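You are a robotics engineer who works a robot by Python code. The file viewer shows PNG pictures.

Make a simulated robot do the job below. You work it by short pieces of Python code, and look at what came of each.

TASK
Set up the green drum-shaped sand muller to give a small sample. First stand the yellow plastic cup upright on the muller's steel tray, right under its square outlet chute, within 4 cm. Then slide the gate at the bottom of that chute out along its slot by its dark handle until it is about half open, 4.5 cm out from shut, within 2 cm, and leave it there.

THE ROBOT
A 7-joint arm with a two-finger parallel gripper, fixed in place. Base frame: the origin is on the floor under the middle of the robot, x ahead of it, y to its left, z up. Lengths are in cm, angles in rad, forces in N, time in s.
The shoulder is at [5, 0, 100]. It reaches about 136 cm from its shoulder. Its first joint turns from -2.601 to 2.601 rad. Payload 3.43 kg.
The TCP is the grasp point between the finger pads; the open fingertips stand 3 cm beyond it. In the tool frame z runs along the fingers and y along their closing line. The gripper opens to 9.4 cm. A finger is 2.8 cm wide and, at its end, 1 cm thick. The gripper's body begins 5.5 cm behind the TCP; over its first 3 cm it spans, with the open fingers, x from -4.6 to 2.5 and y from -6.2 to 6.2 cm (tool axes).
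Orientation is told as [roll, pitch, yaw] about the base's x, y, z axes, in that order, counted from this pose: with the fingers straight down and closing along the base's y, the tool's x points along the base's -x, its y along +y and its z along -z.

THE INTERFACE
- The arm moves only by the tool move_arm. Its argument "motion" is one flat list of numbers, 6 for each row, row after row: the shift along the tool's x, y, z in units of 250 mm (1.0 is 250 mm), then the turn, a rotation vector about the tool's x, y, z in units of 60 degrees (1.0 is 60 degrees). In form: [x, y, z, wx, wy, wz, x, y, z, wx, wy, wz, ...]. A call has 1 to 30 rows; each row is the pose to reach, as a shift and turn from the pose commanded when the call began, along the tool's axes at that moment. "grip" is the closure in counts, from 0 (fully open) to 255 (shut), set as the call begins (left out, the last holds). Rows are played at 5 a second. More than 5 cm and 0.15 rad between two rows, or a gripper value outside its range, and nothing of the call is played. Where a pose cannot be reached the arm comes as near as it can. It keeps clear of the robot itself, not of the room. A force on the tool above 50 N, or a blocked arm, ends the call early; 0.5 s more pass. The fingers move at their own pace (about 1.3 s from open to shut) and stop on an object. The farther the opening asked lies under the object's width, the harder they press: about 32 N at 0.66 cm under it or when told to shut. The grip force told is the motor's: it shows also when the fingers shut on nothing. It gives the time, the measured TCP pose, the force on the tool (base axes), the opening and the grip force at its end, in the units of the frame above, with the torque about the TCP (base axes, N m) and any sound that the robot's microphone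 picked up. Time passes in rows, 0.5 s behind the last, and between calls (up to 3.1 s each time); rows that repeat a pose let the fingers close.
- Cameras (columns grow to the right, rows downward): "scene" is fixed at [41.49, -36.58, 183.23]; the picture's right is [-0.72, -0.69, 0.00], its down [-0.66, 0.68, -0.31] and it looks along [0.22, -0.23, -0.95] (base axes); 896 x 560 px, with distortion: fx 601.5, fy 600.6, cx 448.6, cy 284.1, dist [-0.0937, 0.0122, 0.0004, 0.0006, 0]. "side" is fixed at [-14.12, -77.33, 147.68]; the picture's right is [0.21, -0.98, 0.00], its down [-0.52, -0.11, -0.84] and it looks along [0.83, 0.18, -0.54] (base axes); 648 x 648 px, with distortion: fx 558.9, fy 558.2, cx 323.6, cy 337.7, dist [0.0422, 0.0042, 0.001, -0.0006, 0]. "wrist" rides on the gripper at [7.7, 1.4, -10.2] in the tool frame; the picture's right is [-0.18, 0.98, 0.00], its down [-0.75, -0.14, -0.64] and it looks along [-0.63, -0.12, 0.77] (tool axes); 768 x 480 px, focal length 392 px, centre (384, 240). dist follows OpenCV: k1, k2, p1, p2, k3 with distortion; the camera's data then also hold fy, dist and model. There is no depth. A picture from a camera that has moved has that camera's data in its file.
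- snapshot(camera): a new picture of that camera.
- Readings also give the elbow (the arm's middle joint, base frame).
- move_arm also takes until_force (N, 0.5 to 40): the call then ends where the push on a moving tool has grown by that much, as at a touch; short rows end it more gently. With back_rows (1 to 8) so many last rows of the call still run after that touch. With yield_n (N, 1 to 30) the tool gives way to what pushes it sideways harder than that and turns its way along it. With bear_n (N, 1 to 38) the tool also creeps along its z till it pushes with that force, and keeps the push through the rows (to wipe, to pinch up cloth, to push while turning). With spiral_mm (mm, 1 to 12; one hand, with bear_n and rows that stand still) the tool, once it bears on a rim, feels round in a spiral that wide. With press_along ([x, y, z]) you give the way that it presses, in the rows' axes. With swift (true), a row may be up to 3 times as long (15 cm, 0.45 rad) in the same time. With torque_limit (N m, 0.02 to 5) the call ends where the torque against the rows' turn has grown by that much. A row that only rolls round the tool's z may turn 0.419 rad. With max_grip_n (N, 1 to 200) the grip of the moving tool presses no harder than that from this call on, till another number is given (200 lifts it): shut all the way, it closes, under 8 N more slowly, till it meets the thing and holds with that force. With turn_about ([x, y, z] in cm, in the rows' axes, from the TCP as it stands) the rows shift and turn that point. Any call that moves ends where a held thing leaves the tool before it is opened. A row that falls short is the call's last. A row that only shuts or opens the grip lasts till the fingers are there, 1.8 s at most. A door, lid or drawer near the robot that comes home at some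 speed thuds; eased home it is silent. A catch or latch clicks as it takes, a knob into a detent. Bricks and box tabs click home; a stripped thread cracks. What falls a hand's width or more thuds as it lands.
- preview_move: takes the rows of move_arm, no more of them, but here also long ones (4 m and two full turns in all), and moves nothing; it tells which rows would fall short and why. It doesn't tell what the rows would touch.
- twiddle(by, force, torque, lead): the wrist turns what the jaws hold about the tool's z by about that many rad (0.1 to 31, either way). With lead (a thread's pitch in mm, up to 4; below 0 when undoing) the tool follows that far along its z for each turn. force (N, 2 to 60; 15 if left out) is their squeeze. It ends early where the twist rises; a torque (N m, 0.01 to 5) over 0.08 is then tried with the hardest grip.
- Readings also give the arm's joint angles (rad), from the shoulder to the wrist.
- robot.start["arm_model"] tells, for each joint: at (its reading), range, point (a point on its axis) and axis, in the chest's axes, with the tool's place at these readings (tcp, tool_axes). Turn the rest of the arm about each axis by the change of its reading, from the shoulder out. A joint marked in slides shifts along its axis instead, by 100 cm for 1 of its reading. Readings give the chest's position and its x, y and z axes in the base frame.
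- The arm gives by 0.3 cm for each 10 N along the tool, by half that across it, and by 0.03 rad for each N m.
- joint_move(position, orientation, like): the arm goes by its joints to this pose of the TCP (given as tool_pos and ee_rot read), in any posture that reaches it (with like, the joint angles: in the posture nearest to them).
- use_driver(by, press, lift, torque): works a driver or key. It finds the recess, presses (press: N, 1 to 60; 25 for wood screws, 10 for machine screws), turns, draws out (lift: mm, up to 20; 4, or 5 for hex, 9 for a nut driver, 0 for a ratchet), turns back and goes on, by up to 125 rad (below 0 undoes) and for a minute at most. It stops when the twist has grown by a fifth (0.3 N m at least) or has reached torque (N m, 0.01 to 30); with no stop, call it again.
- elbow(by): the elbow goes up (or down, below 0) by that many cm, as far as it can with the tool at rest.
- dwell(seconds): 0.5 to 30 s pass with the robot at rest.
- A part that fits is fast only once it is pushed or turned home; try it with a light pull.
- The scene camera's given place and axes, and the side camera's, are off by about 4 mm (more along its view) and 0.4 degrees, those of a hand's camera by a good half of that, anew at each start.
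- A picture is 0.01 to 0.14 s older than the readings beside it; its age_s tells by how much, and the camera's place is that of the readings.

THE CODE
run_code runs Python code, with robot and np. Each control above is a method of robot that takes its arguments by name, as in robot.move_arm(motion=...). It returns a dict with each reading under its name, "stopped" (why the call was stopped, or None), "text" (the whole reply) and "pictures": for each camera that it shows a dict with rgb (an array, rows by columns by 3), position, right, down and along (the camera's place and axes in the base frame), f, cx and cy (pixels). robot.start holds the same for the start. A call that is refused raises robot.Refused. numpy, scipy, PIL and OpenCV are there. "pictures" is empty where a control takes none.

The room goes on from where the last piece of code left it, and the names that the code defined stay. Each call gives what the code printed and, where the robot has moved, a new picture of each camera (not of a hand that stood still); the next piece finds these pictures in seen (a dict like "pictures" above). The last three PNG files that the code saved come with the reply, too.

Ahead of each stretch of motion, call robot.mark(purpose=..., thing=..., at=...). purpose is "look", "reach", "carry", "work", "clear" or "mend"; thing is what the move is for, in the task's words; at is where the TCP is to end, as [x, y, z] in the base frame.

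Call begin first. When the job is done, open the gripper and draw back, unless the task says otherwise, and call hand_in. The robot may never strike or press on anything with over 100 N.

Request:
begin()

```text
The code runs in /workdir/runs/start0.
clock: 0.0
tool_pos: [94.41, -28.95, 111.23]
ee_rot: [0.001, 0.0, 0.0]
wrist_force: [-0.1, 0.1, 0.0]
torque: [0.0, 0.0, 0.01]
width: 9.39
gripper_force: 0.0
joint angles: [0.314, 1.892, 0.243, 0.248, 0.0, -1.892, -0.314]
elbow: [85.37, -26.36, 128.06]
chest position: [0.02, 0.01, 99.94]
chest axes: [[1.0, 0.0, 0.0], [0.0, 1.0, 0.0], [0.0, 0.0, 1.0]]
at 0 s; pictures: scene, wrist, side
```

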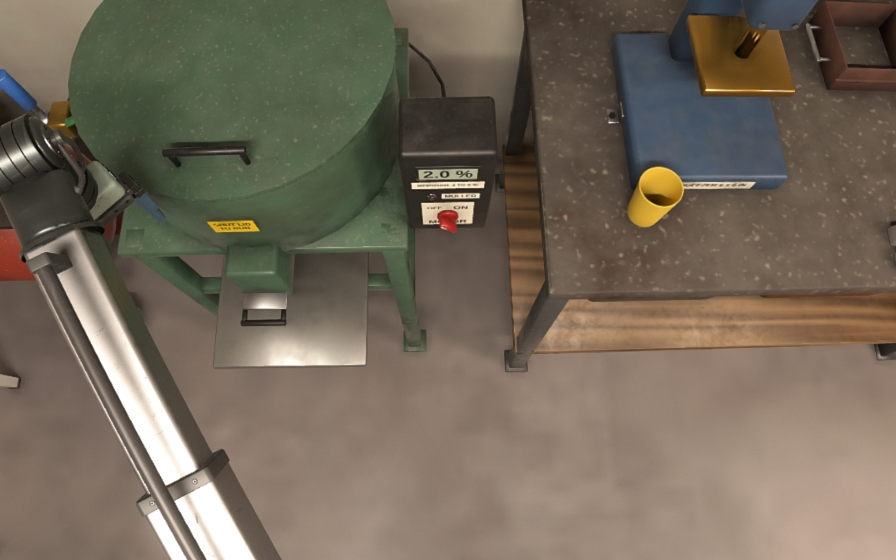

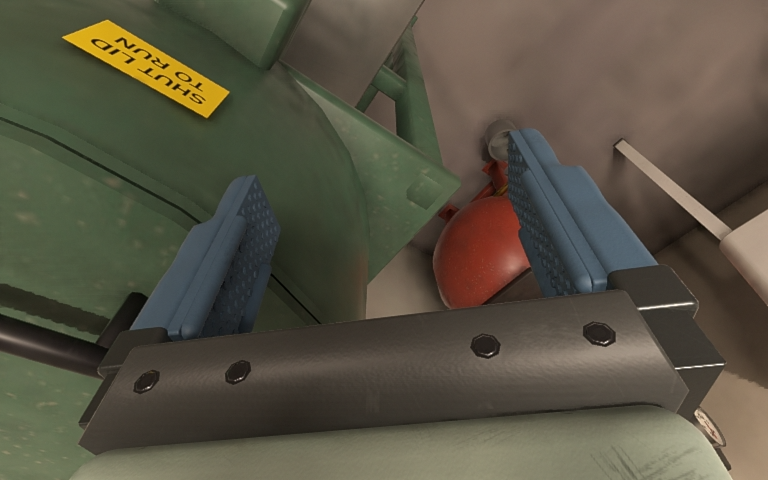

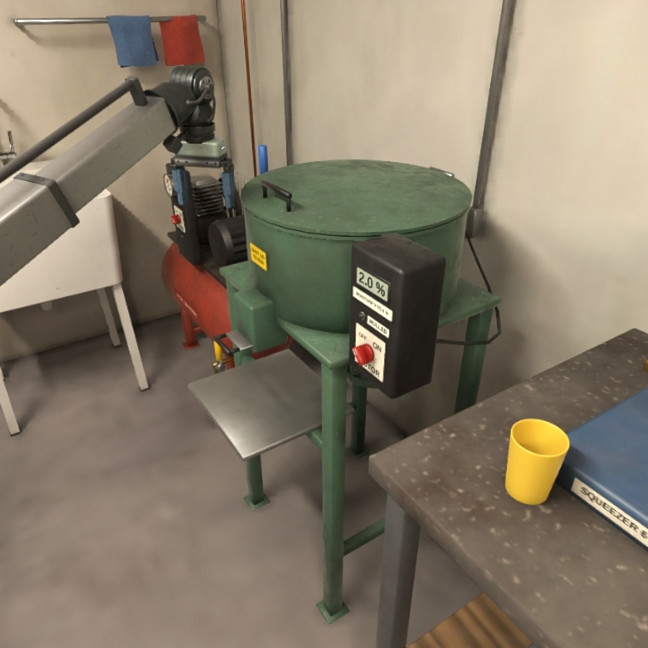

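```python
import json
from PIL import Image
s=robot.start
print(s.keys())
print(s['arm_model'])
for k,p in s['pictures'].items():
    print(k,{a:b for a,b in p.items() if a!='rgb'})
P=s['pictures']
def crop(p,box,sc,name):
    im=Image.fromarray(p['rgb']).crop(box); im=im.resize((im.width*sc,im.height*sc),Image.BICUBIC); im.save(name)
crop(P['scene'],(190,200,400,390),5,'a.png')
crop(P['side'],(170,260,380,480),5,'b.png')
print(s['text'])
```

```text
dict_keys(['stopped', 'text', 'clock', 'tool_pos', 'ee_rot', 'wrist_force', 'torque', 'width', 'gripper_force', 'joint angles', 'elbow', 'chest position', 'chest axes', 'pictures', 'arm_model'])
{'at': [0.31346, 1.89106, 0.24243, 0.24784, 0.0, -1.89106, -0.31364], 'range': [[-2.56563, 2.56563], [0.66323, 2.40855], [0.0, 0.33161], [0.0, 0.33161], [-2.86234, 2.86234], [-2.00713, 2.00713], [-3.00197, 3.00197]], 'point': [[5.0, 0.0, -13.0], [5.0, 0.0, 0.0], [61.2, -18.22, 19.6], [85.38, -26.06, 28.03], [85.38, -26.06, 28.03], [94.41, -28.99, 31.18], [94.41, -28.99, 24.68]], 'axis': [[0.0, 0.0, -1.0], [-0.3084, -0.9513, 0.0], [0.9029, -0.2927, 0.3148], [0.9029, -0.2927, 0.3148], [0.9029, -0.2927, 0.3148], [-0.3084, -0.9513, 0.0001], [-0.0001, 0.0, -1.0]], 'slides': [False, False, True, True, False, False, False], 'tcp': [94.41, -28.99, 11.18], 'tool_axes': [[-1.0, 0.0, 0.0001], [0.0, 1.0, 0.0], [-0.0001, 0.0, -1.0]]}
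scene {'position': array([ 41.49, -36.58, 183.23]), 'right': array([-0.7205, -0.6934,  0.    ]), 'down': array([-0.6585,  0.6842, -0.3135]), 'along': array([ 0.2174, -0.2259, -0.9496]), 'f': 601.5, 'cx': 448.6, 'cy': 284.1, 'fy': 600.6, 'dist': array([-0.0937,  0.0122,  0.0004,  0.0006,  0.    ]), 'model': 'radial', 'age_s': 0.092}
wrist {'position': array([ 86.85, -27.53, 121.35]), 'right': array([1.833e-01, 9.830e-01, 3.000e-04]), 'down': array([ 0.7536, -0.1408,  0.642 ]), 'along': array([ 0.6312, -0.1174, -0.7667]), 'f': 392.0, 'cx': 384.0, 'cy': 240.0, 'age_s': 0.106}
side {'position': array([-14.12, -77.33, 147.68]), 'right': array([ 0.208 , -0.9781,  0.    ]), 'down': array([-0.5233, -0.1113, -0.8449]), 'along': array([ 0.8264,  0.1757, -0.535 ]), 'f': 558.9, 'cx': 323.6, 'cy': 337.7, 'fy': 558.2, 'dist': array([ 0.0422,  0.0042,  0.001 , -0.0006,  0.    ]), 'model': 'radial', 'age_s': 0.104}
clock: 0.0
tool_pos: [94.41, -28.95, 111.23]
ee_rot: [0.001, 0.0, 0.0]
wrist_force: [-0.1, 0.1, 0.0]
torque: [0.0, 0.0, 0.01]
width: 9.39
gripper_force: 0.0
joint angles: [0.314, 1.892, 0.243, 0.248, 0.0, -1.892, -0.314]
elbow: [85.37, -26.36, 128.06]
chest position: [0.02, 0.01, 99.94]
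chest axes: [[1.0, 0.0, 0.0], [0.0, 1.0, 0.0], [0.0, 0.0, 1.0]]
at 0 s; pictures: a.png, b.png
```

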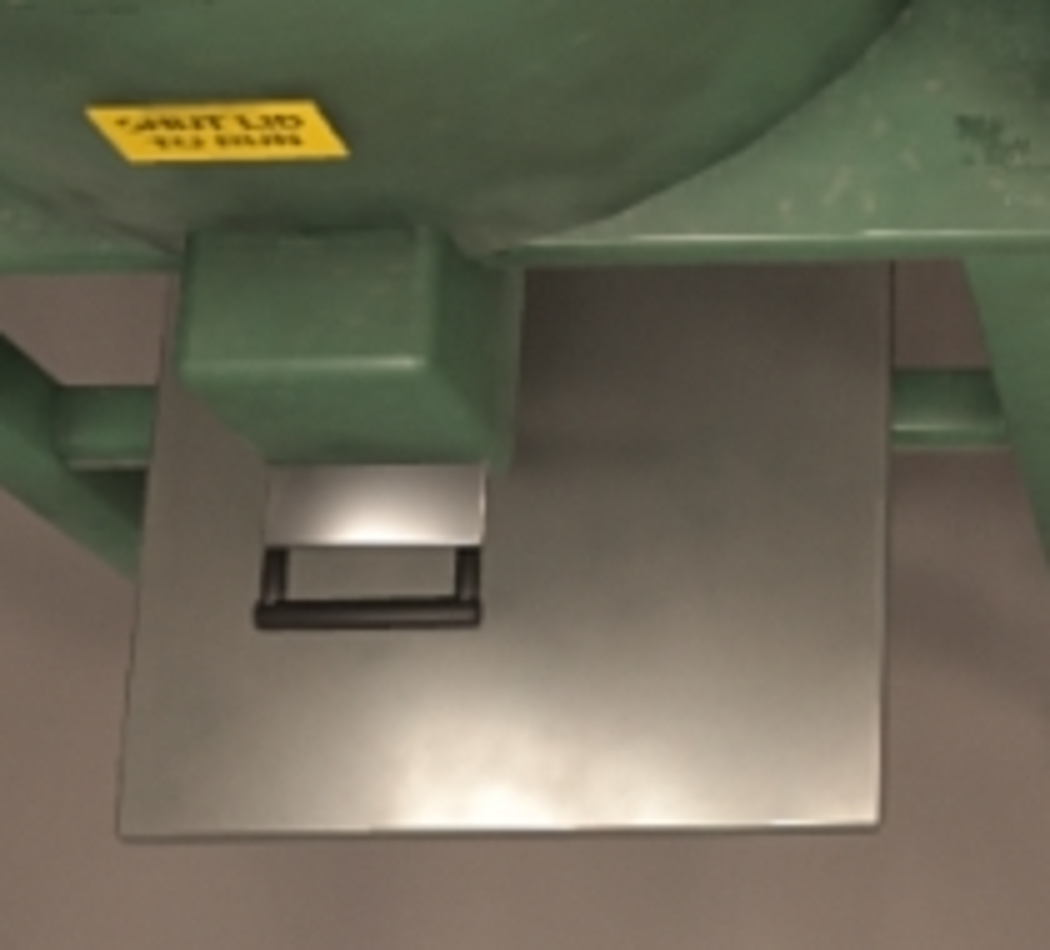

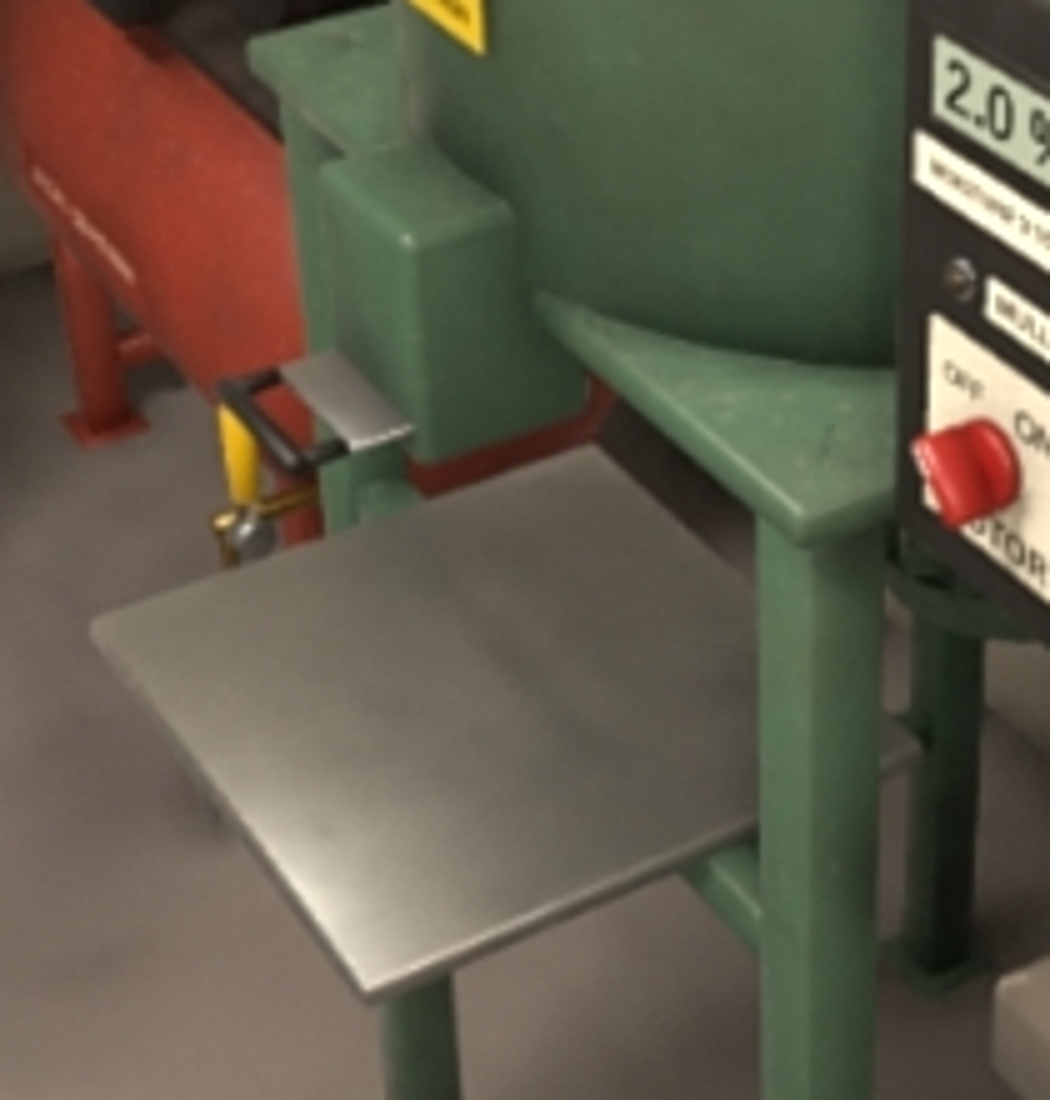

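```python
import cv2
from scipy.spatial.transform import Rotation as Rot
np.set_printoptions(precision=3,suppress=True)
def KD(p):
    K=np.array([[p['f'],0,p['cx']],[0,p.get('fy',p['f']),p['cy']],[0,0,1.]]); D=np.array(p.get('dist',np.zeros(5)),float); return K,D
def Rc(p): return np.array([p['right'],p['down'],p['along']],float)
def ray(p,uv):
    K,D=KD(p); n=cv2.undistortPoints(np.array([[uv]],float),K,D)[0,0]
    d=Rc(p).T@np.array([n[0],n[1],1]); return np.array(p['position'],float),d/np.linalg.norm(d)
def proj(p,X):
    K,D=KD(p); X=np.atleast_2d(np.array(X,float)); c=(X-p['position'])@Rc(p).T
    return cv2.projectPoints(c,np.zeros(3),np.zeros(3),K,D)[0][:,0]
def tri(*obs):
    A=np.zeros((3,3));b=np.zeros(3);rs=[]
    for p,uv in obs:
        o,d=ray(p,uv);M=np.eye(3)-np.outer(d,d);A+=M;b+=M@o;rs.append((o,M))
    X=np.linalg.solve(A,b); return X,[round(float(np.linalg.norm(M@(X-o))),2) for o,M in rs]
def onz(p,uv,z):
    o,d=ray(p,uv); return o+d*(z-o[2])/d[2]
A=lambda x,y:(190+(x+.5)/5-.5,200+(y+.5)/5-.5)
B=lambda x,y:(170+(x+.5)/5-.5,260+(y+.5)/5-.5)
pairs={'trayFL':((118,833),(90,625)),'trayFR':((880,822),(366,991)),
'chuteTopFR':((425,363),(408,241)),'chuteTopFL':((183,368),(322,170)),
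'gateFR':((484,545),(356,447)),'gateFL':((265,546),(279,368)),
'gateBR':((487,464),(413,427)),'gateBL':((270,464),(333,350)),
'barR':((480,612),(303,468)),'barL':((256,614),(224,387)),
'labelBR':((350,155),(484,55))}
T={}
for k,(a,b) in pairs.items():
    X,e=tri((P['scene'],A(*a)),(P['side'],B(*b)));T[k]=X;print(k,X,e)
crop(P['scene'],(600,140,720,250),8,'a.png')
crop(P['side'],(480,400,600,520),8,'b.png')
```

```text
trayFL [ 93.033 -18.361  59.082] [0.08, 0.08]
trayFR [ 70.06  -41.355  59.607] [0.03, 0.03]
chuteTopFR [ 85.624 -40.253  88.685] [0.08, 0.08]
chuteTopFL [ 91.574 -34.296  88.439] [0.16, 0.16]
gateFR [ 83.342 -37.702  79.076] [0.12, 0.12]
gateFL [ 89.155 -31.988  78.962] [0.06, 0.06]
gateBR [ 85.534 -39.731  79.056] [0.01, 0.01]
gateBL [ 91.346 -34.008  78.953] [0.1, 0.1]
barR [ 81.611 -35.891  78.861] [0.07, 0.07]
barL [ 87.476 -30.01   78.729] [0.03, 0.03]
labelBR [ 89.312 -42.918  96.039] [0.03, 0.03]
at 0 s; pictures: a.png, b.png
```

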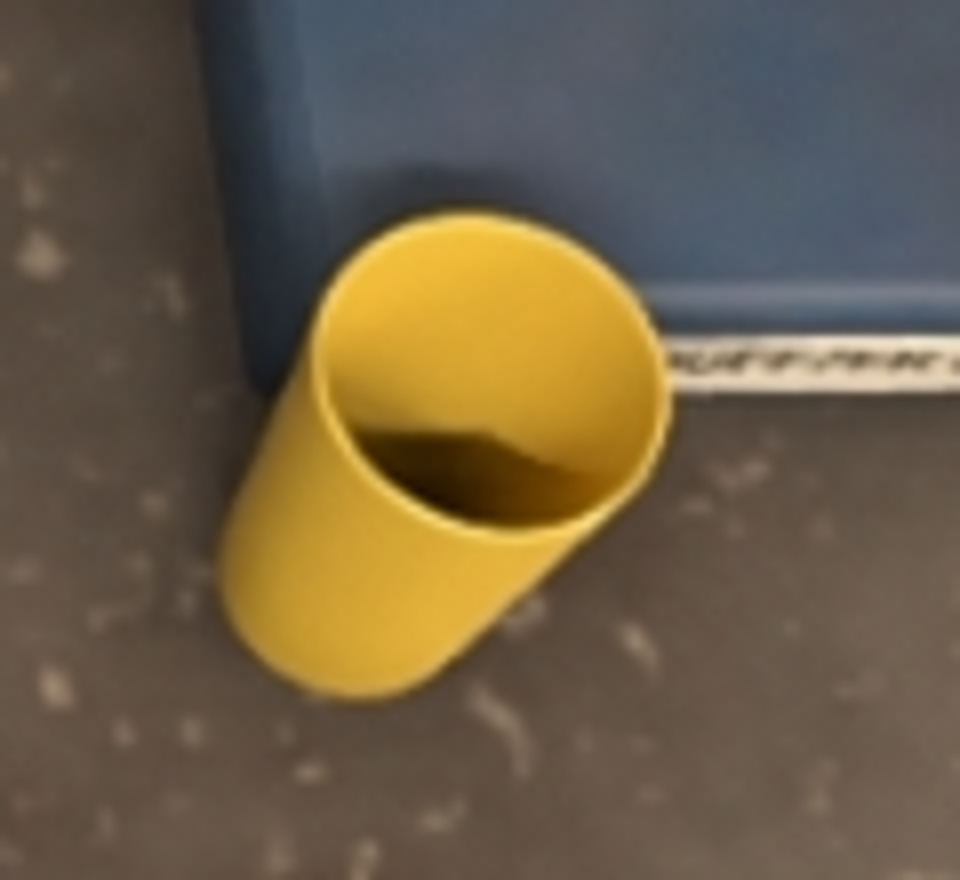

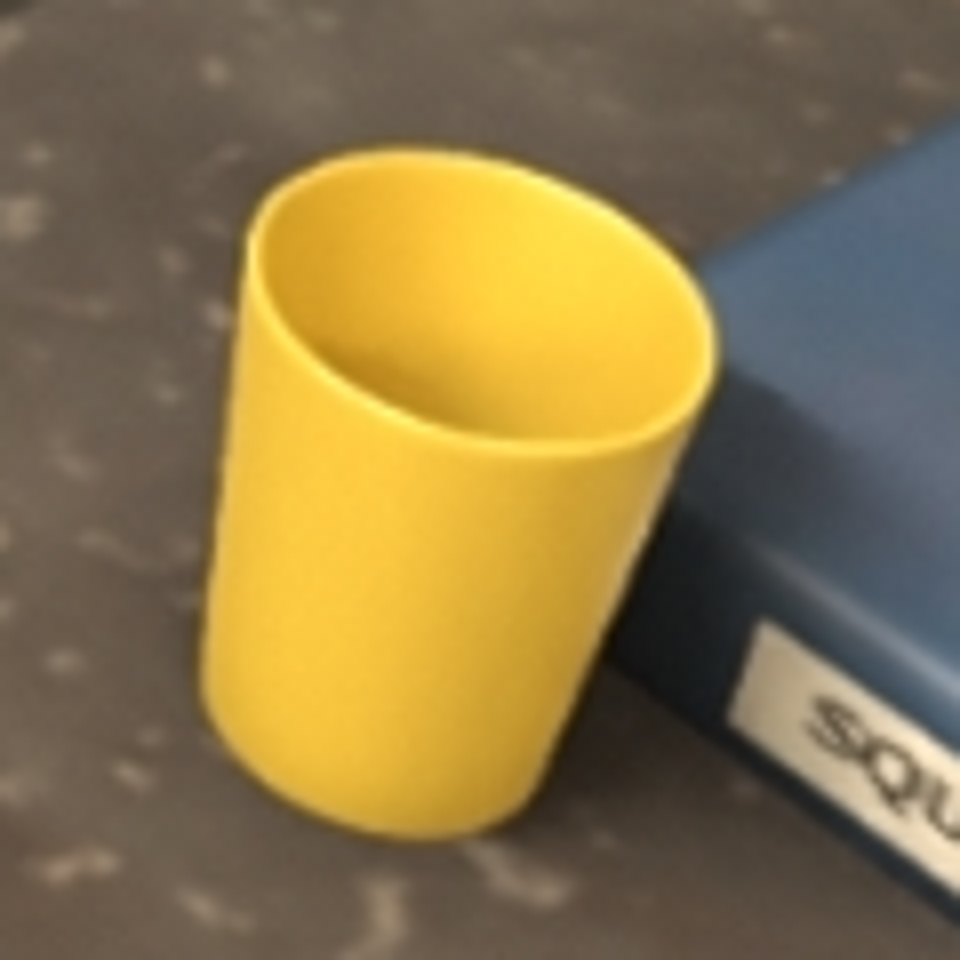

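```python
from scipy.optimize import least_squares
from scipy.spatial import ConvexHull
def ymask(rgb,box,sc=6):
    im=np.array(Image.fromarray(rgb).crop(box).resize(((box[2]-box[0])*sc,(box[3]-box[1])*sc),Image.BICUBIC)).astype(float)
    v=(im[...,0]+im[...,1])/2-im[...,2]
    m=(v>72).astype(np.uint8)
    cs,_=cv2.findContours(m,cv2.RETR_EXTERNAL,cv2.CHAIN_APPROX_NONE)
    c=max(cs,key=cv2.contourArea)[:,0].astype(float)
    return (c+.5)/sc-.5+np.array(box[:2])
th=np.linspace(0,2*np.pi,90,endpoint=False)
def cupts(q):
    x,y,z0,z1,r0,r1=q
    return np.vstack([np.c_[x+r*np.cos(th),y+r*np.sin(th),np.full_like(th,z)] for z,r in((z0,r0),(z1,r1))])
def sd(p,q,c):
    h=ConvexHull(proj(p,cupts(q))); return (c@h.equations[:,:2].T+h.equations[:,2]).max(1)
c1=ymask(P['scene']['rgb'],(600,140,720,250))[::8];c2=ymask(P['side']['rgb'],(480,400,600,520))[::8]
X,e=tri((P['scene'],(661,186.5)),(P['side'],(540,437)));print(X,e)
r=least_squares(lambda q:np.r_[sd(P['scene'],q,c1),sd(P['side'],q,c2)],[X[0],X[1],X[2]-10,X[2],3,3.7],loss='soft_l1')
cup=r.x;print(cup,np.std(r.fun))
# muller frame
u=np.array([1,-1,0])/2**.5 # into the muller
v=np.array([1,1,0])/2**.5  # left
M=lambda X:np.array([X@u,X@v,X[2]])
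for k in T: print(k,M(T[k]))
print('cup',M(cup[:3]))
more={'benchFL':((551,291),(369,457)),'ctlTopFL':((401,150),(352,244)),'ctlTopFR':((497,148),(402,272)),'ctlTopBR':((494,97),(446,257)),'ctlBotFR':((486,226),(389,400)),'knob':((451,227),(356,353)),'plateFR':((408,246),(330,364)),'lidhandleR':((246,150),(291,196)),'lidhandleL':((164,153),(262,182)),'foot':((426,351),(329,624))}
for k,(a,b) in more.items():
    X,e=tri((P['scene'],a),(P['side'],b));T[k]=X;print(k,X,M(X),e)
for k,uv in {'blueFLbot':(631,188),'blueFRbot':(779,188),'benchFR':(895,288),'benchBL':(524,0)}.items():
    X=onz(P['scene'],uv,cup[2]);print(k,X,M(X))
crop(P['scene'],(380,0,896,400),2,'a.png')
crop(P['side'],(130,40,510,480),3,'b.png')
```

```text
[ 48.164 -94.116  95.306] [0.05, 0.05]
[ 48.08  -94.007  85.479  95.539   2.87    3.728] 0.33839100341422135
trayFL [78.768 52.801 59.082]
trayFR [78.783 20.297 59.607]
chuteTopFR [89.008 32.082 88.685]
chuteTopFL [89.003 40.502 88.439]
gateFR [85.591 32.272 79.076]
gateFL [85.661 40.423 78.962]
gateBR [88.576 32.387 79.056]
gateBL [88.638 40.544 78.953]
barR [83.086 32.328 78.861]
barL [83.075 40.634 78.729]
labelBR [93.501 32.805 96.039]
cup [100.47  -32.475  85.479]
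benchFL [ 50.367 -71.108  84.815] [ 85.895 -14.666  84.815] [0.21, 0.21]
ctlTopFL [ 76.827 -63.461 109.249] [ 99.198   9.451 109.249] [0.41, 0.41]
ctlTopFR [ 67.363 -73.062 109.228] [ 99.296  -4.03  109.228] [0.39, 0.39]
ctlTopBR [ 73.527 -79.378 109.475] [108.12   -4.137 109.475] [0.02, 0.02]
ctlBotFR [ 66.96  -72.613  83.538] [98.693 -3.997 83.538] [0.34, 0.34]
knob [ 69.083 -65.758  91.425] [95.347  2.351 91.425] [0.15, 0.15]
plateFR [ 74.023 -60.009  84.767] [94.775  9.909 84.767] [0.15, 0.15]
lidhandleR [ 91.311 -48.272 111.927] [ 98.7    30.433 111.927] [0.02, 0.02]
lidhandleL [ 99.488 -39.882 111.835] [ 98.55   42.147 111.835] [0.15, 0.15]
foot [ 73.902 -60.044  -2.912] [94.715  9.799 -2.912] [0.13, 0.13]
blueFLbot [ 52.704 -96.297  85.479] [105.36  -30.825  85.479]
blueFRbot [  32.571 -116.243   85.479] [105.228 -59.165  85.479]
benchFR [   5.477 -115.04    85.479] [ 85.218 -77.473  85.479]
benchBL [  95.886 -115.743   85.479] [149.645 -14.041  85.479]
at 0 s; pictures: a.png, b.png
```

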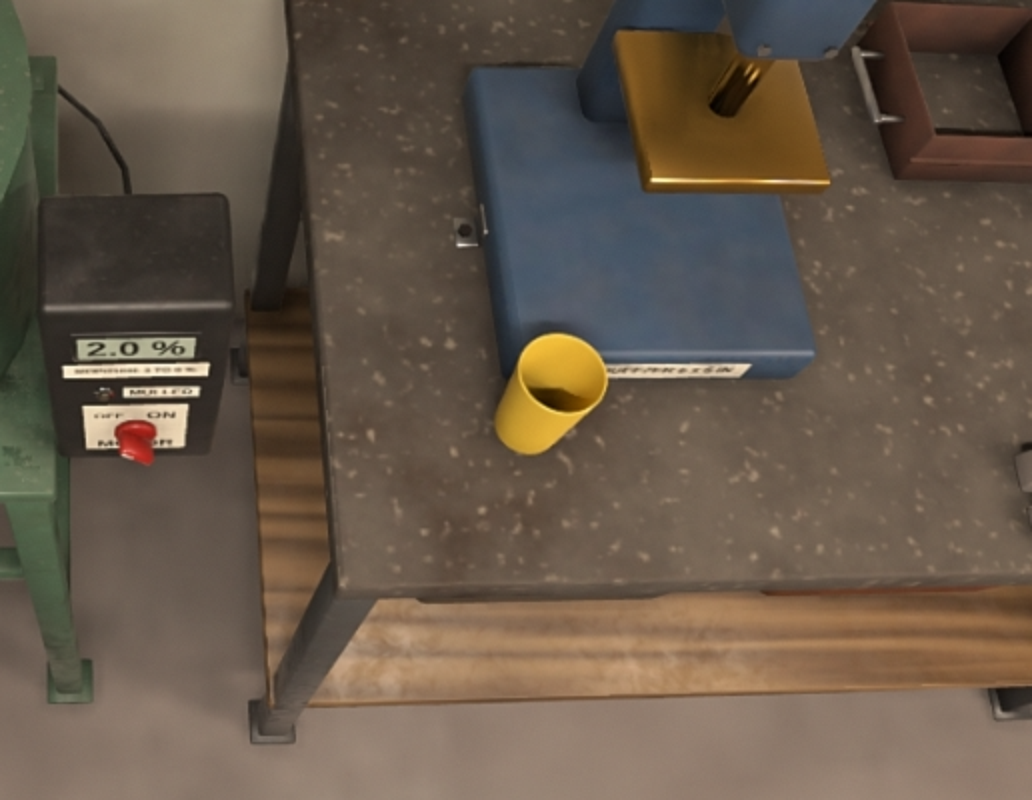

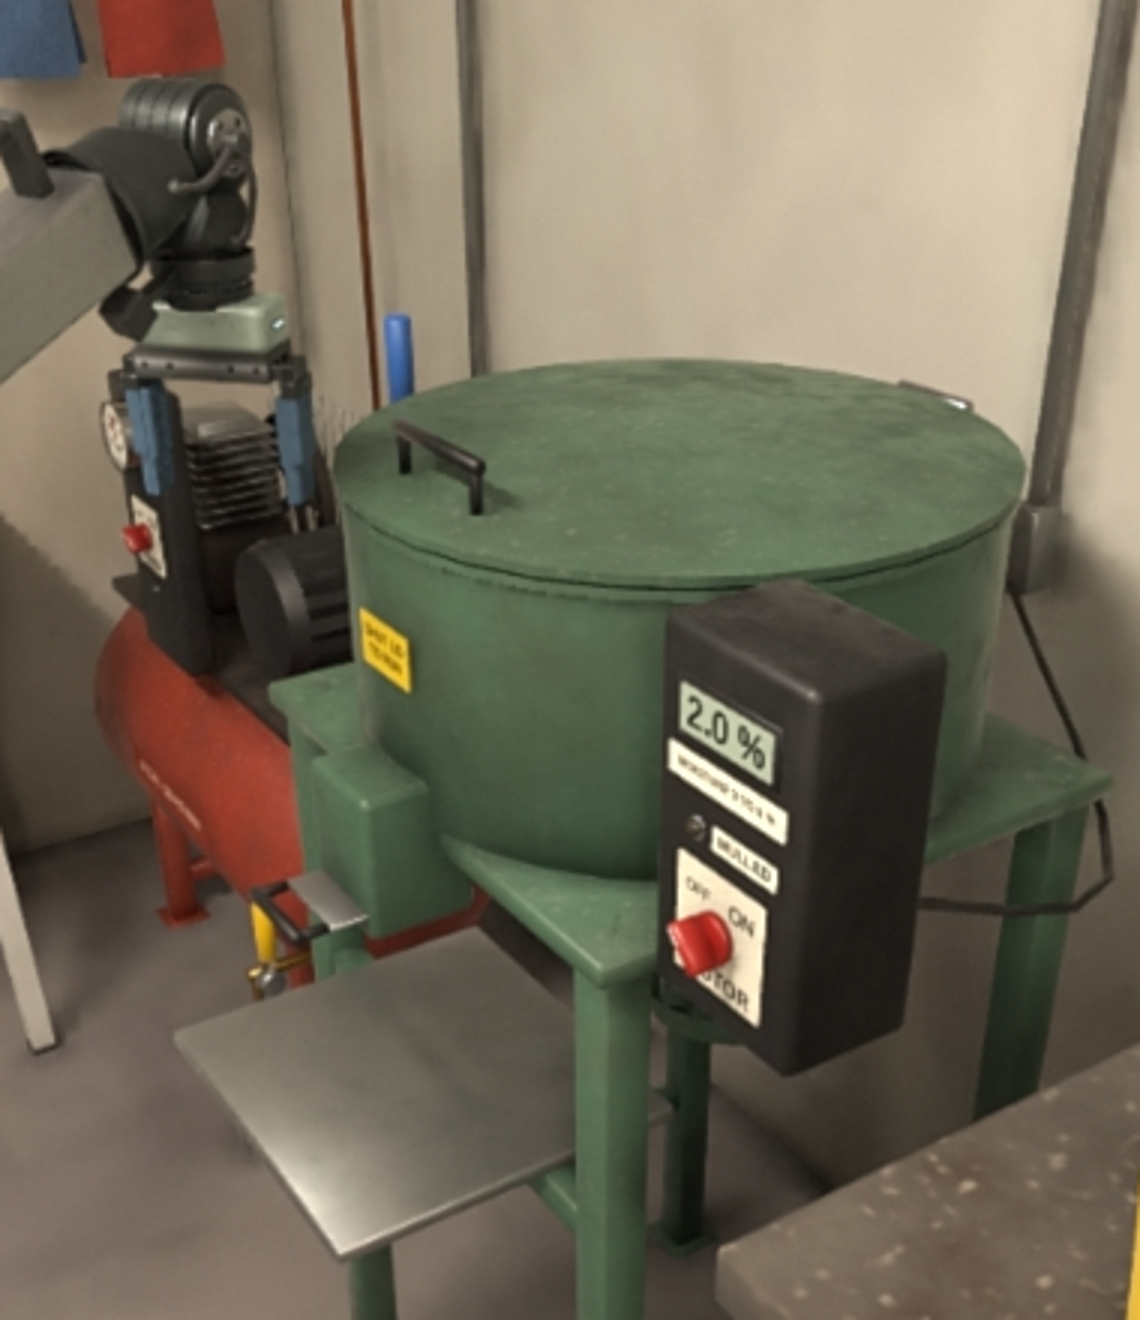

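```python
def onplane(p,uv,n,c):
    o,d=ray(p,uv); return o+d*(c-o@n)/(d@n)
for k,b in {'chuteBotFR':(420,464),'chuteBotBR':(587,411),'chuteTopR':(511,208)}.items():
    print(k,M(onplane(P['side'],B(*b),v,31.7)))
print('chuteBotFR scene',M(onplane(P['scene'],A(508,474),v,31.7)))
print('trayBL',M(onz(P['side'],B(593,444),59.2)),'trayBR',M(onz(P['side'],B(920,745),59.5)))
from PIL import ImageDraw
def pose(r):
    e=r['ee_rot']; R=Rot.from_euler('xyz',e).as_matrix()@np.diag([-1.,1,-1]); return np.array(r['tool_pos'],float),R
def overlay(p,box,sc,name,lines=(),pts=(),gamma=1):
    a=(255*(p['rgb']/255.)**gamma).astype(np.uint8)
    im=Image.fromarray(a).crop(box); im=im.resize((im.width*sc,im.height*sc),Image.BICUBIC);d=ImageDraw.Draw(im)
    f=lambda X:[tuple(q) for q in (proj(p,X)-np.array(box[:2])+.5)*sc-.5]
    for L in lines: d.line(f(L),fill=(255,0,255),width=1)
    for X in pts:
        x,y=f(X)[0]; d.ellipse([x-3,y-3,x+3,y+3],outline=(0,255,255))
    im.save(name)
p0,R0=pose(s)
tp=lambda a:p0+np.array(a)@R0.T
pts=[tp(a) for a in ([0,0,0],[7.7,1.4,-10.2],[0,0,-20],[0,0,-13.5],[0,5.2,3],[0,-5.2,3])]
box=tp([[-4.6,-6.2,-5.5],[2.5,-6.2,-5.5],[2.5,6.2,-5.5],[-4.6,6.2,-5.5],[-4.6,-6.2,-5.5]])
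def avg(cam,n=6):
    L=[robot.snapshot(camera=cam) for _ in range(n)]
    L=[l['pictures'][cam] if 'pictures' in l else l for l in L]
    q=dict(L[-1]);q['rgb']=np.mean([l['rgb'] for l in L],0).round().astype(np.uint8);return q
S0={c:avg(c,3) for c in ('scene','side')}
overlay(S0['side'],(140,55,260,220),7,'a.png',[box],pts,0.6)
overlay(S0['scene'],(0,100,180,270),6,'b.png',[box],pts,0.6)
```

```text
chuteBotFR [88.475 31.7   77.482]
chuteBotBR [97.118 31.7   77.293]
chuteTopR [93.77  31.7   89.036]
chuteBotFR scene [88.294 31.7   78.641]
trayBL [109.136  53.237  59.2  ] trayBR [108.976  20.805  59.5  ]
at 0 s; pictures: a.png, b.png
```

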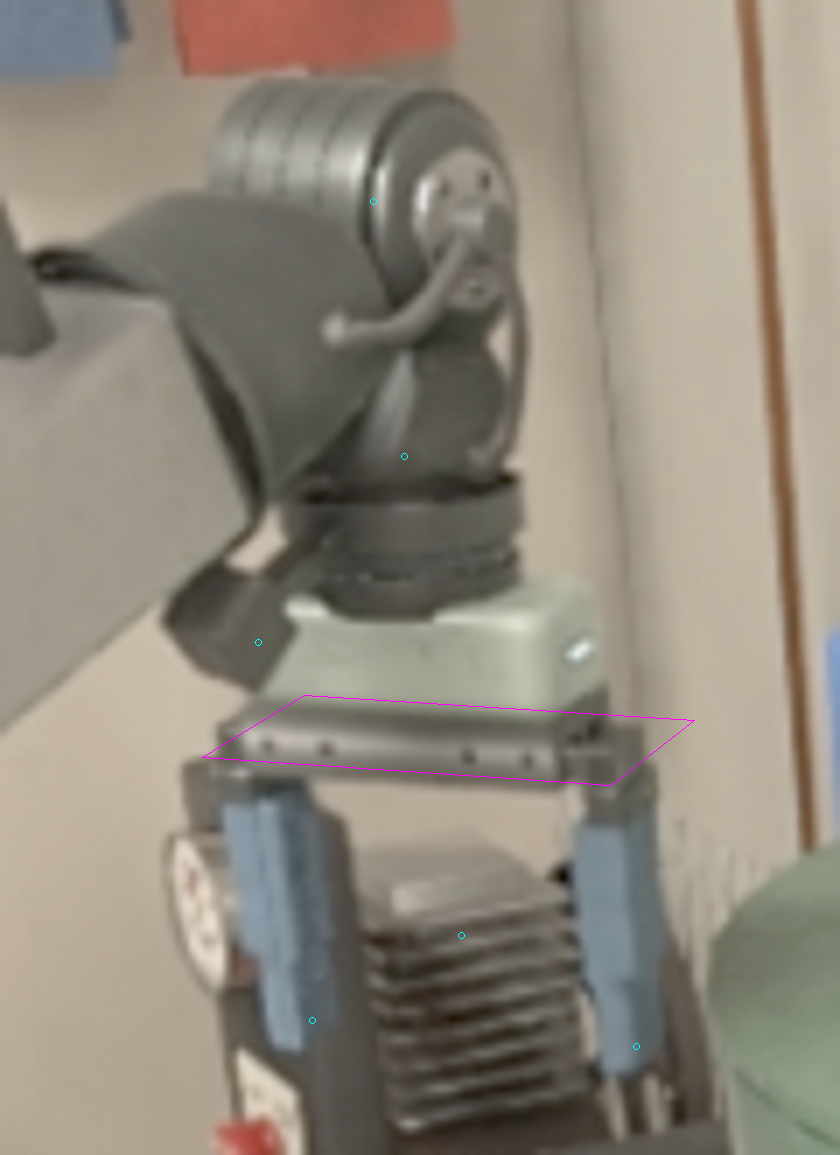

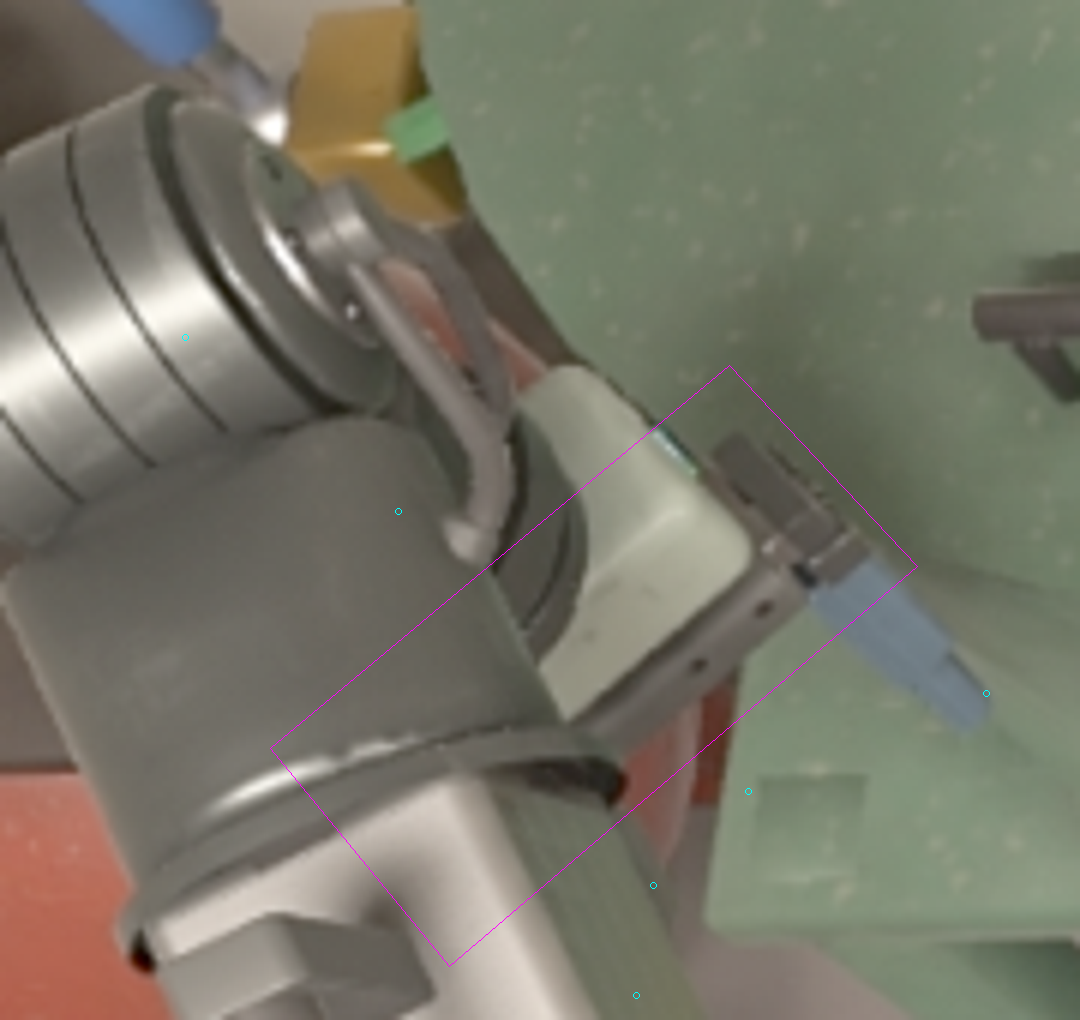

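```python
from scipy.interpolate import CubicSpline, PchipInterpolator
from scipy.spatial.transform import Slerp
ez=np.array([0,0,1.])
W=lambda m:m[0]*u+m[1]*v+m[2]*ez
def ori(alpha,yaw=0,roll=0):
    a,y=np.radians([alpha,yaw]); h=np.cos(y)*u+np.sin(y)*v; l=np.cross(ez,h)
    z=np.cos(a)*h-np.sin(a)*ez; R=np.c_[np.cross(l,z),l,z]
    return R@Rot.from_rotvec([0,0,np.radians(roll)]).as_matrix()
def bez(C,n=400):
    C=np.array(C,float);t=np.linspace(0,1,n)[:,None,None];Q=np.repeat(C[None],n,0)
    while Q.shape[1]>1: Q=Q[:,:-1]*(1-t)+Q[:,1:]*t
    return Q[:,0]
def ease(n,a=0.25,b=0.25):
    t=(np.arange(n*20)+.5)/(n*20)
    w=np.ones_like(t)
    if a>0: w*=np.sin(np.pi/2*np.clip(t/a,0,1))
    if b>0: w*=np.sin(np.pi/2*np.clip((1-t)/b,0,1))
    c=np.cumsum(w);return (c/c[-1])[19::20]
def traj(curve,Ra,Rb,n,a=.25,b=.25,rs=(0,1)):
    L=np.r_[0,np.cumsum(np.linalg.norm(np.diff(curve,axis=0),axis=1))];ss=ease(n,a,b)
    sl=Slerp([0,1],Rot.from_matrix([Ra,Rb]));out=[]
    for q in ss:
        k=np.clip((q-rs[0])/(rs[1]-rs[0]),0,1)
        if rs!=(0,1): k=k*k*(3-2*k)
        out.append((np.array([np.interp(q*L[-1],L,curve[:,i]) for i in range(3)]),sl(k).as_matrix()))
    return out
def rows(tr,base):
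    p,R=base;m=[]
    for q,Q in tr: m+=list(R.T@(q-p)/25)+list(Rot.from_matrix(R.T@Q).as_rotvec()/(np.pi/3))
    return [float(x) for x in m]
def steps(tr,base):
    t=[base]+tr
    return max(np.linalg.norm(b[0]-a[0]) for a,b in zip(t,t[1:])),max(Rot.from_matrix(a[1].T@b[1]).magnitude() for a,b in zip(t,t[1:]))
am=s['arm_model']
def fk(q):
    Tm=np.eye(4)
    for i in range(7):
        d=q[i]-am['at'][i];ax=np.array(am['axis'][i]);pt=np.array(am['point'][i]);E=np.eye(4)
        if am['slides'][i]:E[:3,3]=ax*100*d
        else:
            Rr=Rot.from_rotvec(ax*d).as_matrix();E[:3,:3]=Rr;E[:3,3]=pt-Rr@pt
        Tm=Tm@E
    return Tm[:3,:3]@np.array(am['tcp'])+Tm[:3,3]+[0,0,100],Tm[:3,:3]@np.array(am['tool_axes']).T
def iks(tr,q):
    out=[];q=np.array(q,float)
    for p,R in tr:
        def f(x):
            a,b=fk(x);return np.r_[a-p,30*Rot.from_matrix(b.T@R).as_rotvec(),10*(x[2]-x[3]),0.02*(x-q)]
        q=least_squares(f,q).x;out.append(q)
    return np.array(out)
cmd=(p0,np.diag([-1.,1,-1]))
Rg=ori(25,0)
m0=M(p0);print(m0)
tr=traj(bez([p0,W([72,36,111]),W([68,-30,100]),W([88.3,-32.5,95])]),cmd[1],Rg,25)
print(steps(tr,cmd))
for (p,R),q in list(zip(tr,iks(tr,s['joint angles'])))[::2]: print(M(p),q)
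print(robot.preview_move(motion=rows(tr,cmd))['text'])
```

```text
[ 87.229  46.287 111.23 ]
(np.float64(4.343932733153259), 0.06622613645438635)
[ 86.787  45.971 111.22 ] [ 0.314  1.894  0.242  0.242 -0.001 -1.886 -0.31 ]
[ 83.934  42.997 110.995] [ 0.328  1.908  0.218  0.218 -0.005 -1.847 -0.293]
[ 80.455  36.69  110.247] [ 0.376  1.927  0.18   0.18  -0.01  -1.771 -0.285]
[ 77.739  28.62  109.095] [ 0.458  1.941  0.142  0.142 -0.004 -1.673 -0.297]
[ 75.943  20.227 107.767] [ 0.564  1.946  0.109  0.109  0.021 -1.565 -0.328]
[ 74.864  11.731 106.317] [ 0.69   1.937  0.084  0.084  0.069 -1.448 -0.378]
[ 74.428   3.197 104.757] [ 0.83   1.911  0.067  0.067  0.145 -1.323 -0.445]
[ 74.663  -5.322 103.081] [ 0.973  1.868  0.06   0.06   0.247 -1.194 -0.529]
[ 75.706 -13.75  101.265] [ 1.106  1.81   0.062  0.062  0.372 -1.065 -0.627]
[ 77.897 -21.904  99.264] [ 1.216  1.742  0.076  0.076  0.513 -0.941 -0.729]
[ 81.745 -28.754  97.148] [ 1.281  1.676  0.099  0.099  0.648 -0.821 -0.815]
[ 86.291 -32.021  95.537] [ 1.289  1.631  0.121  0.121  0.731 -0.722 -0.852]
[ 88.3 -32.5  95. ] [ 1.281  1.616  0.129  0.129  0.755 -0.681 -0.856]
every row is in reach
at 0 s; pictures: scene, wrist, side
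```

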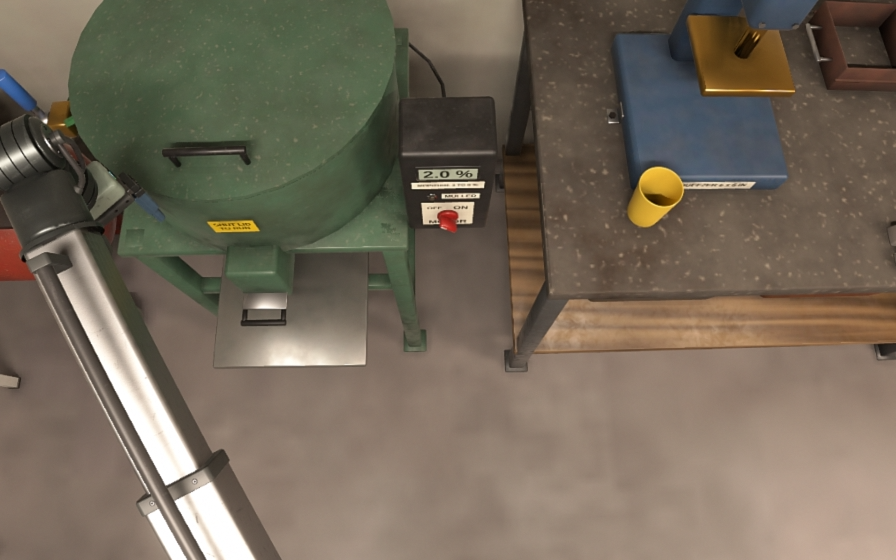

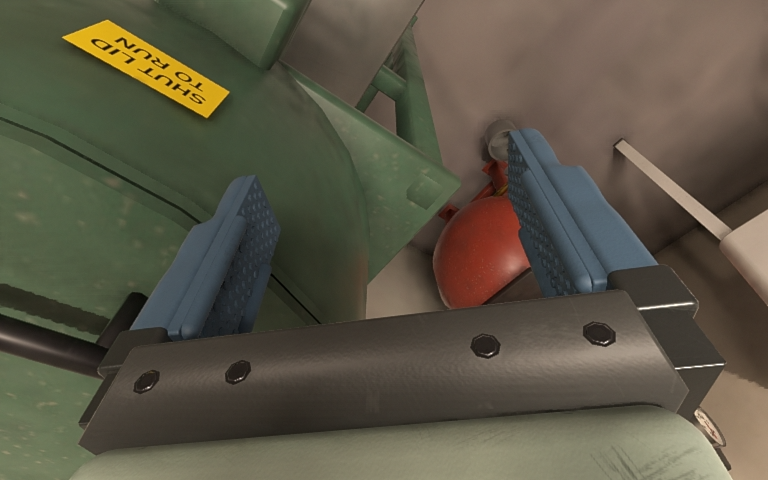

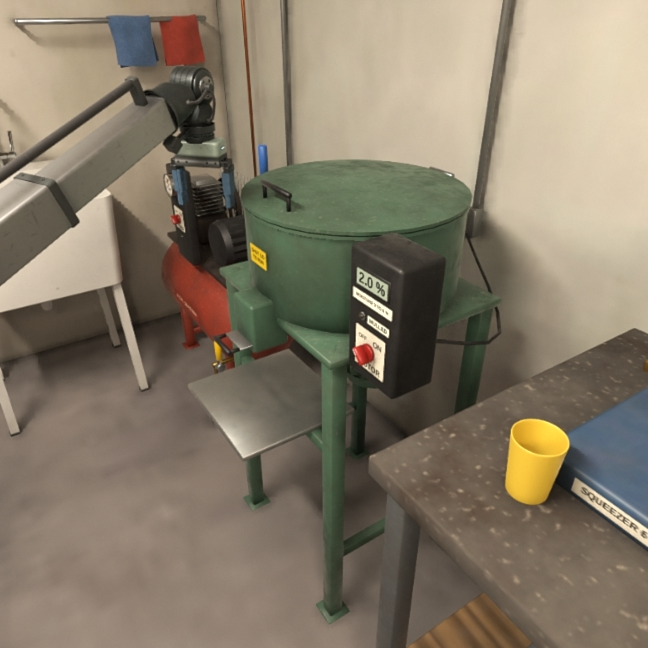

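```python
def go(tr,**k):
    global cmd,last
    last=robot.move_arm(motion=rows(tr,cmd),**k)
    cmd=pose(last) if last['stopped'] else tr[-1]
    print(last['text']);p,R=pose(last);print('M',M(p),'err',p-tr[-1][0],Rot.from_matrix(R@tr[-1][1].T).as_rotvec())
    return last
robot.mark(purpose='reach',thing='yellow plastic cup',at=[float(x) for x in W([100,-32.5,92.3])])
r1=go(tr,grip=0)
```

```text
clock: 5.4
tool_pos: [39.54, -85.53, 94.91]
ee_rot: [0.003, -1.14, -0.786]
wrist_force: [0.5, 0.0, -0.1]
torque: [0.0, 0.01, 0.0]
width: 9.39
gripper_force: 0.1
joint angles: [1.281, 1.614, 0.127, 0.133, 0.761, -0.679, -0.86]
elbow: [23.55, -63.31, 102.88]
joints allow a turn about the tool's z of: [3.84, -2.094]
chest position: [0.02, 0.01, 99.94]
chest axes: [[1.0, 0.0, 0.0], [0.0, 1.0, 0.0], [0.0, 0.0, 1.0]]
M [ 88.438 -32.52   94.91 ] err [ 0.083 -0.112 -0.09 ] [-0.003 -0.005  0.002]
at 5 s; pictures: scene, wrist, side
```

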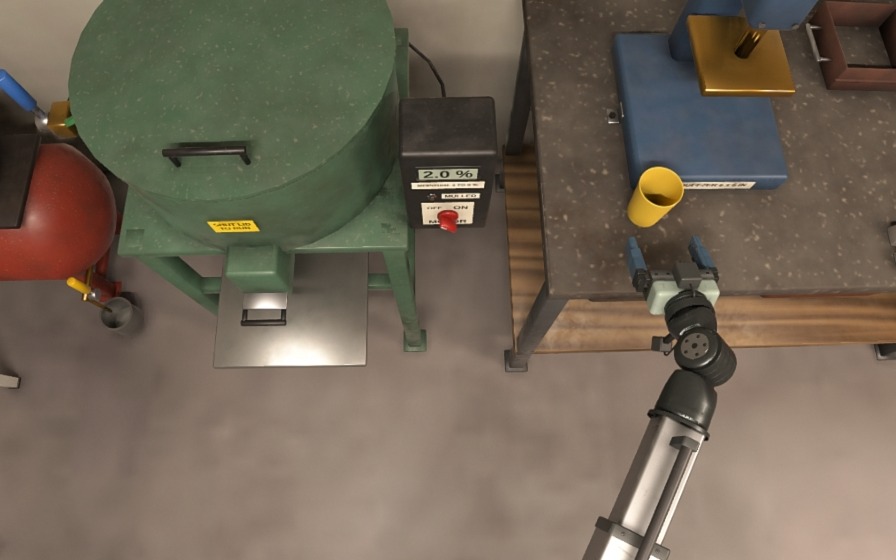

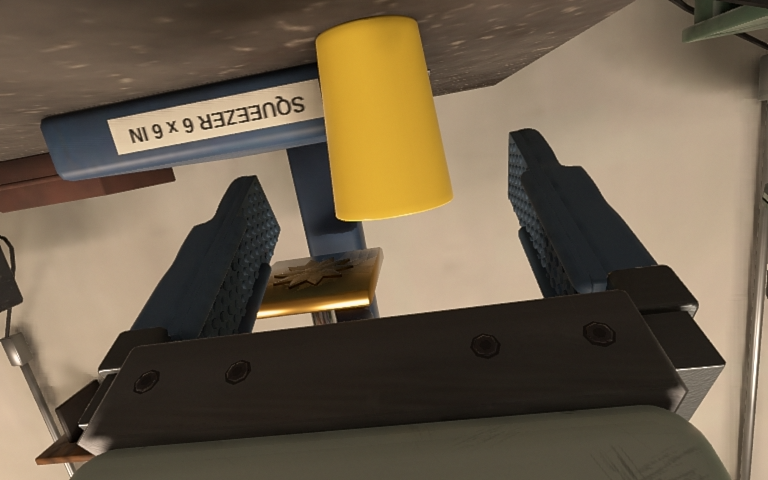

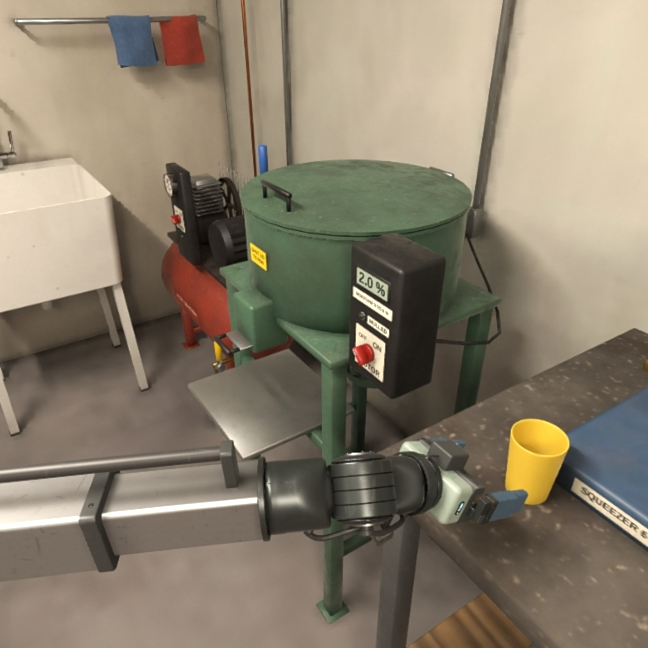

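```python
S1={k:dict(x) for k,x in seen.items()}
w=S1['wrist']
c3=ymask(w['rgb'],(300,5,470,235),3)[::8]
r=least_squares(lambda d:sd(w,cup+np.r_[d,d[2],0,0],c3),[0,0,0.],loss='soft_l1');print(r.x,M(cup[:3]+r.x),np.std(r.fun))
r=least_squares(lambda q:np.r_[sd(w,q[:6],c3),sd(P['scene'],q[:6]+np.r_[q[6:9],q[8],0,0],c1),sd(P['side'],q[:6]+np.r_[q[9:12],q[11],0,0],c2),q[6:]*3],np.r_[cup,np.zeros(6)],loss='soft_l1');print(r.x,M(r.x[:3]),np.std(r.fun))
cup2=r.x[:6]
p1,R1=pose(r1)
tp=lambda a:p1+np.array(a)@R1.T
pts=[tp(a) for a in ([0,0,0],[7.7,1.4,-10.2],[0,0,-20],[0,5.2,3],[0,-5.2,3])]
box=tp([[-4.6,-6.2,-5.5],[2.5,-6.2,-5.5],[2.5,6.2,-5.5],[-4.6,6.2,-5.5],[-4.6,-6.2,-5.5]])
overlay(S1['side'],(320,410,580,560),5,'a.png',[box],pts,0.6)
overlay(S1['scene'],(600,210,760,400),6,'b.png',[box],pts,0.6)
```

```text
[-0.384 -0.398  0.988] [100.481 -33.028  86.467] 0.2925648504265101
[ 47.458 -94.125  86.569  96.46    2.853   3.663   0.576   0.482  -0.375
  -0.411   0.393  -0.031] [100.114 -32.998  86.569] 0.29401261609815527
at 5 s; pictures: a.png, b.png
```

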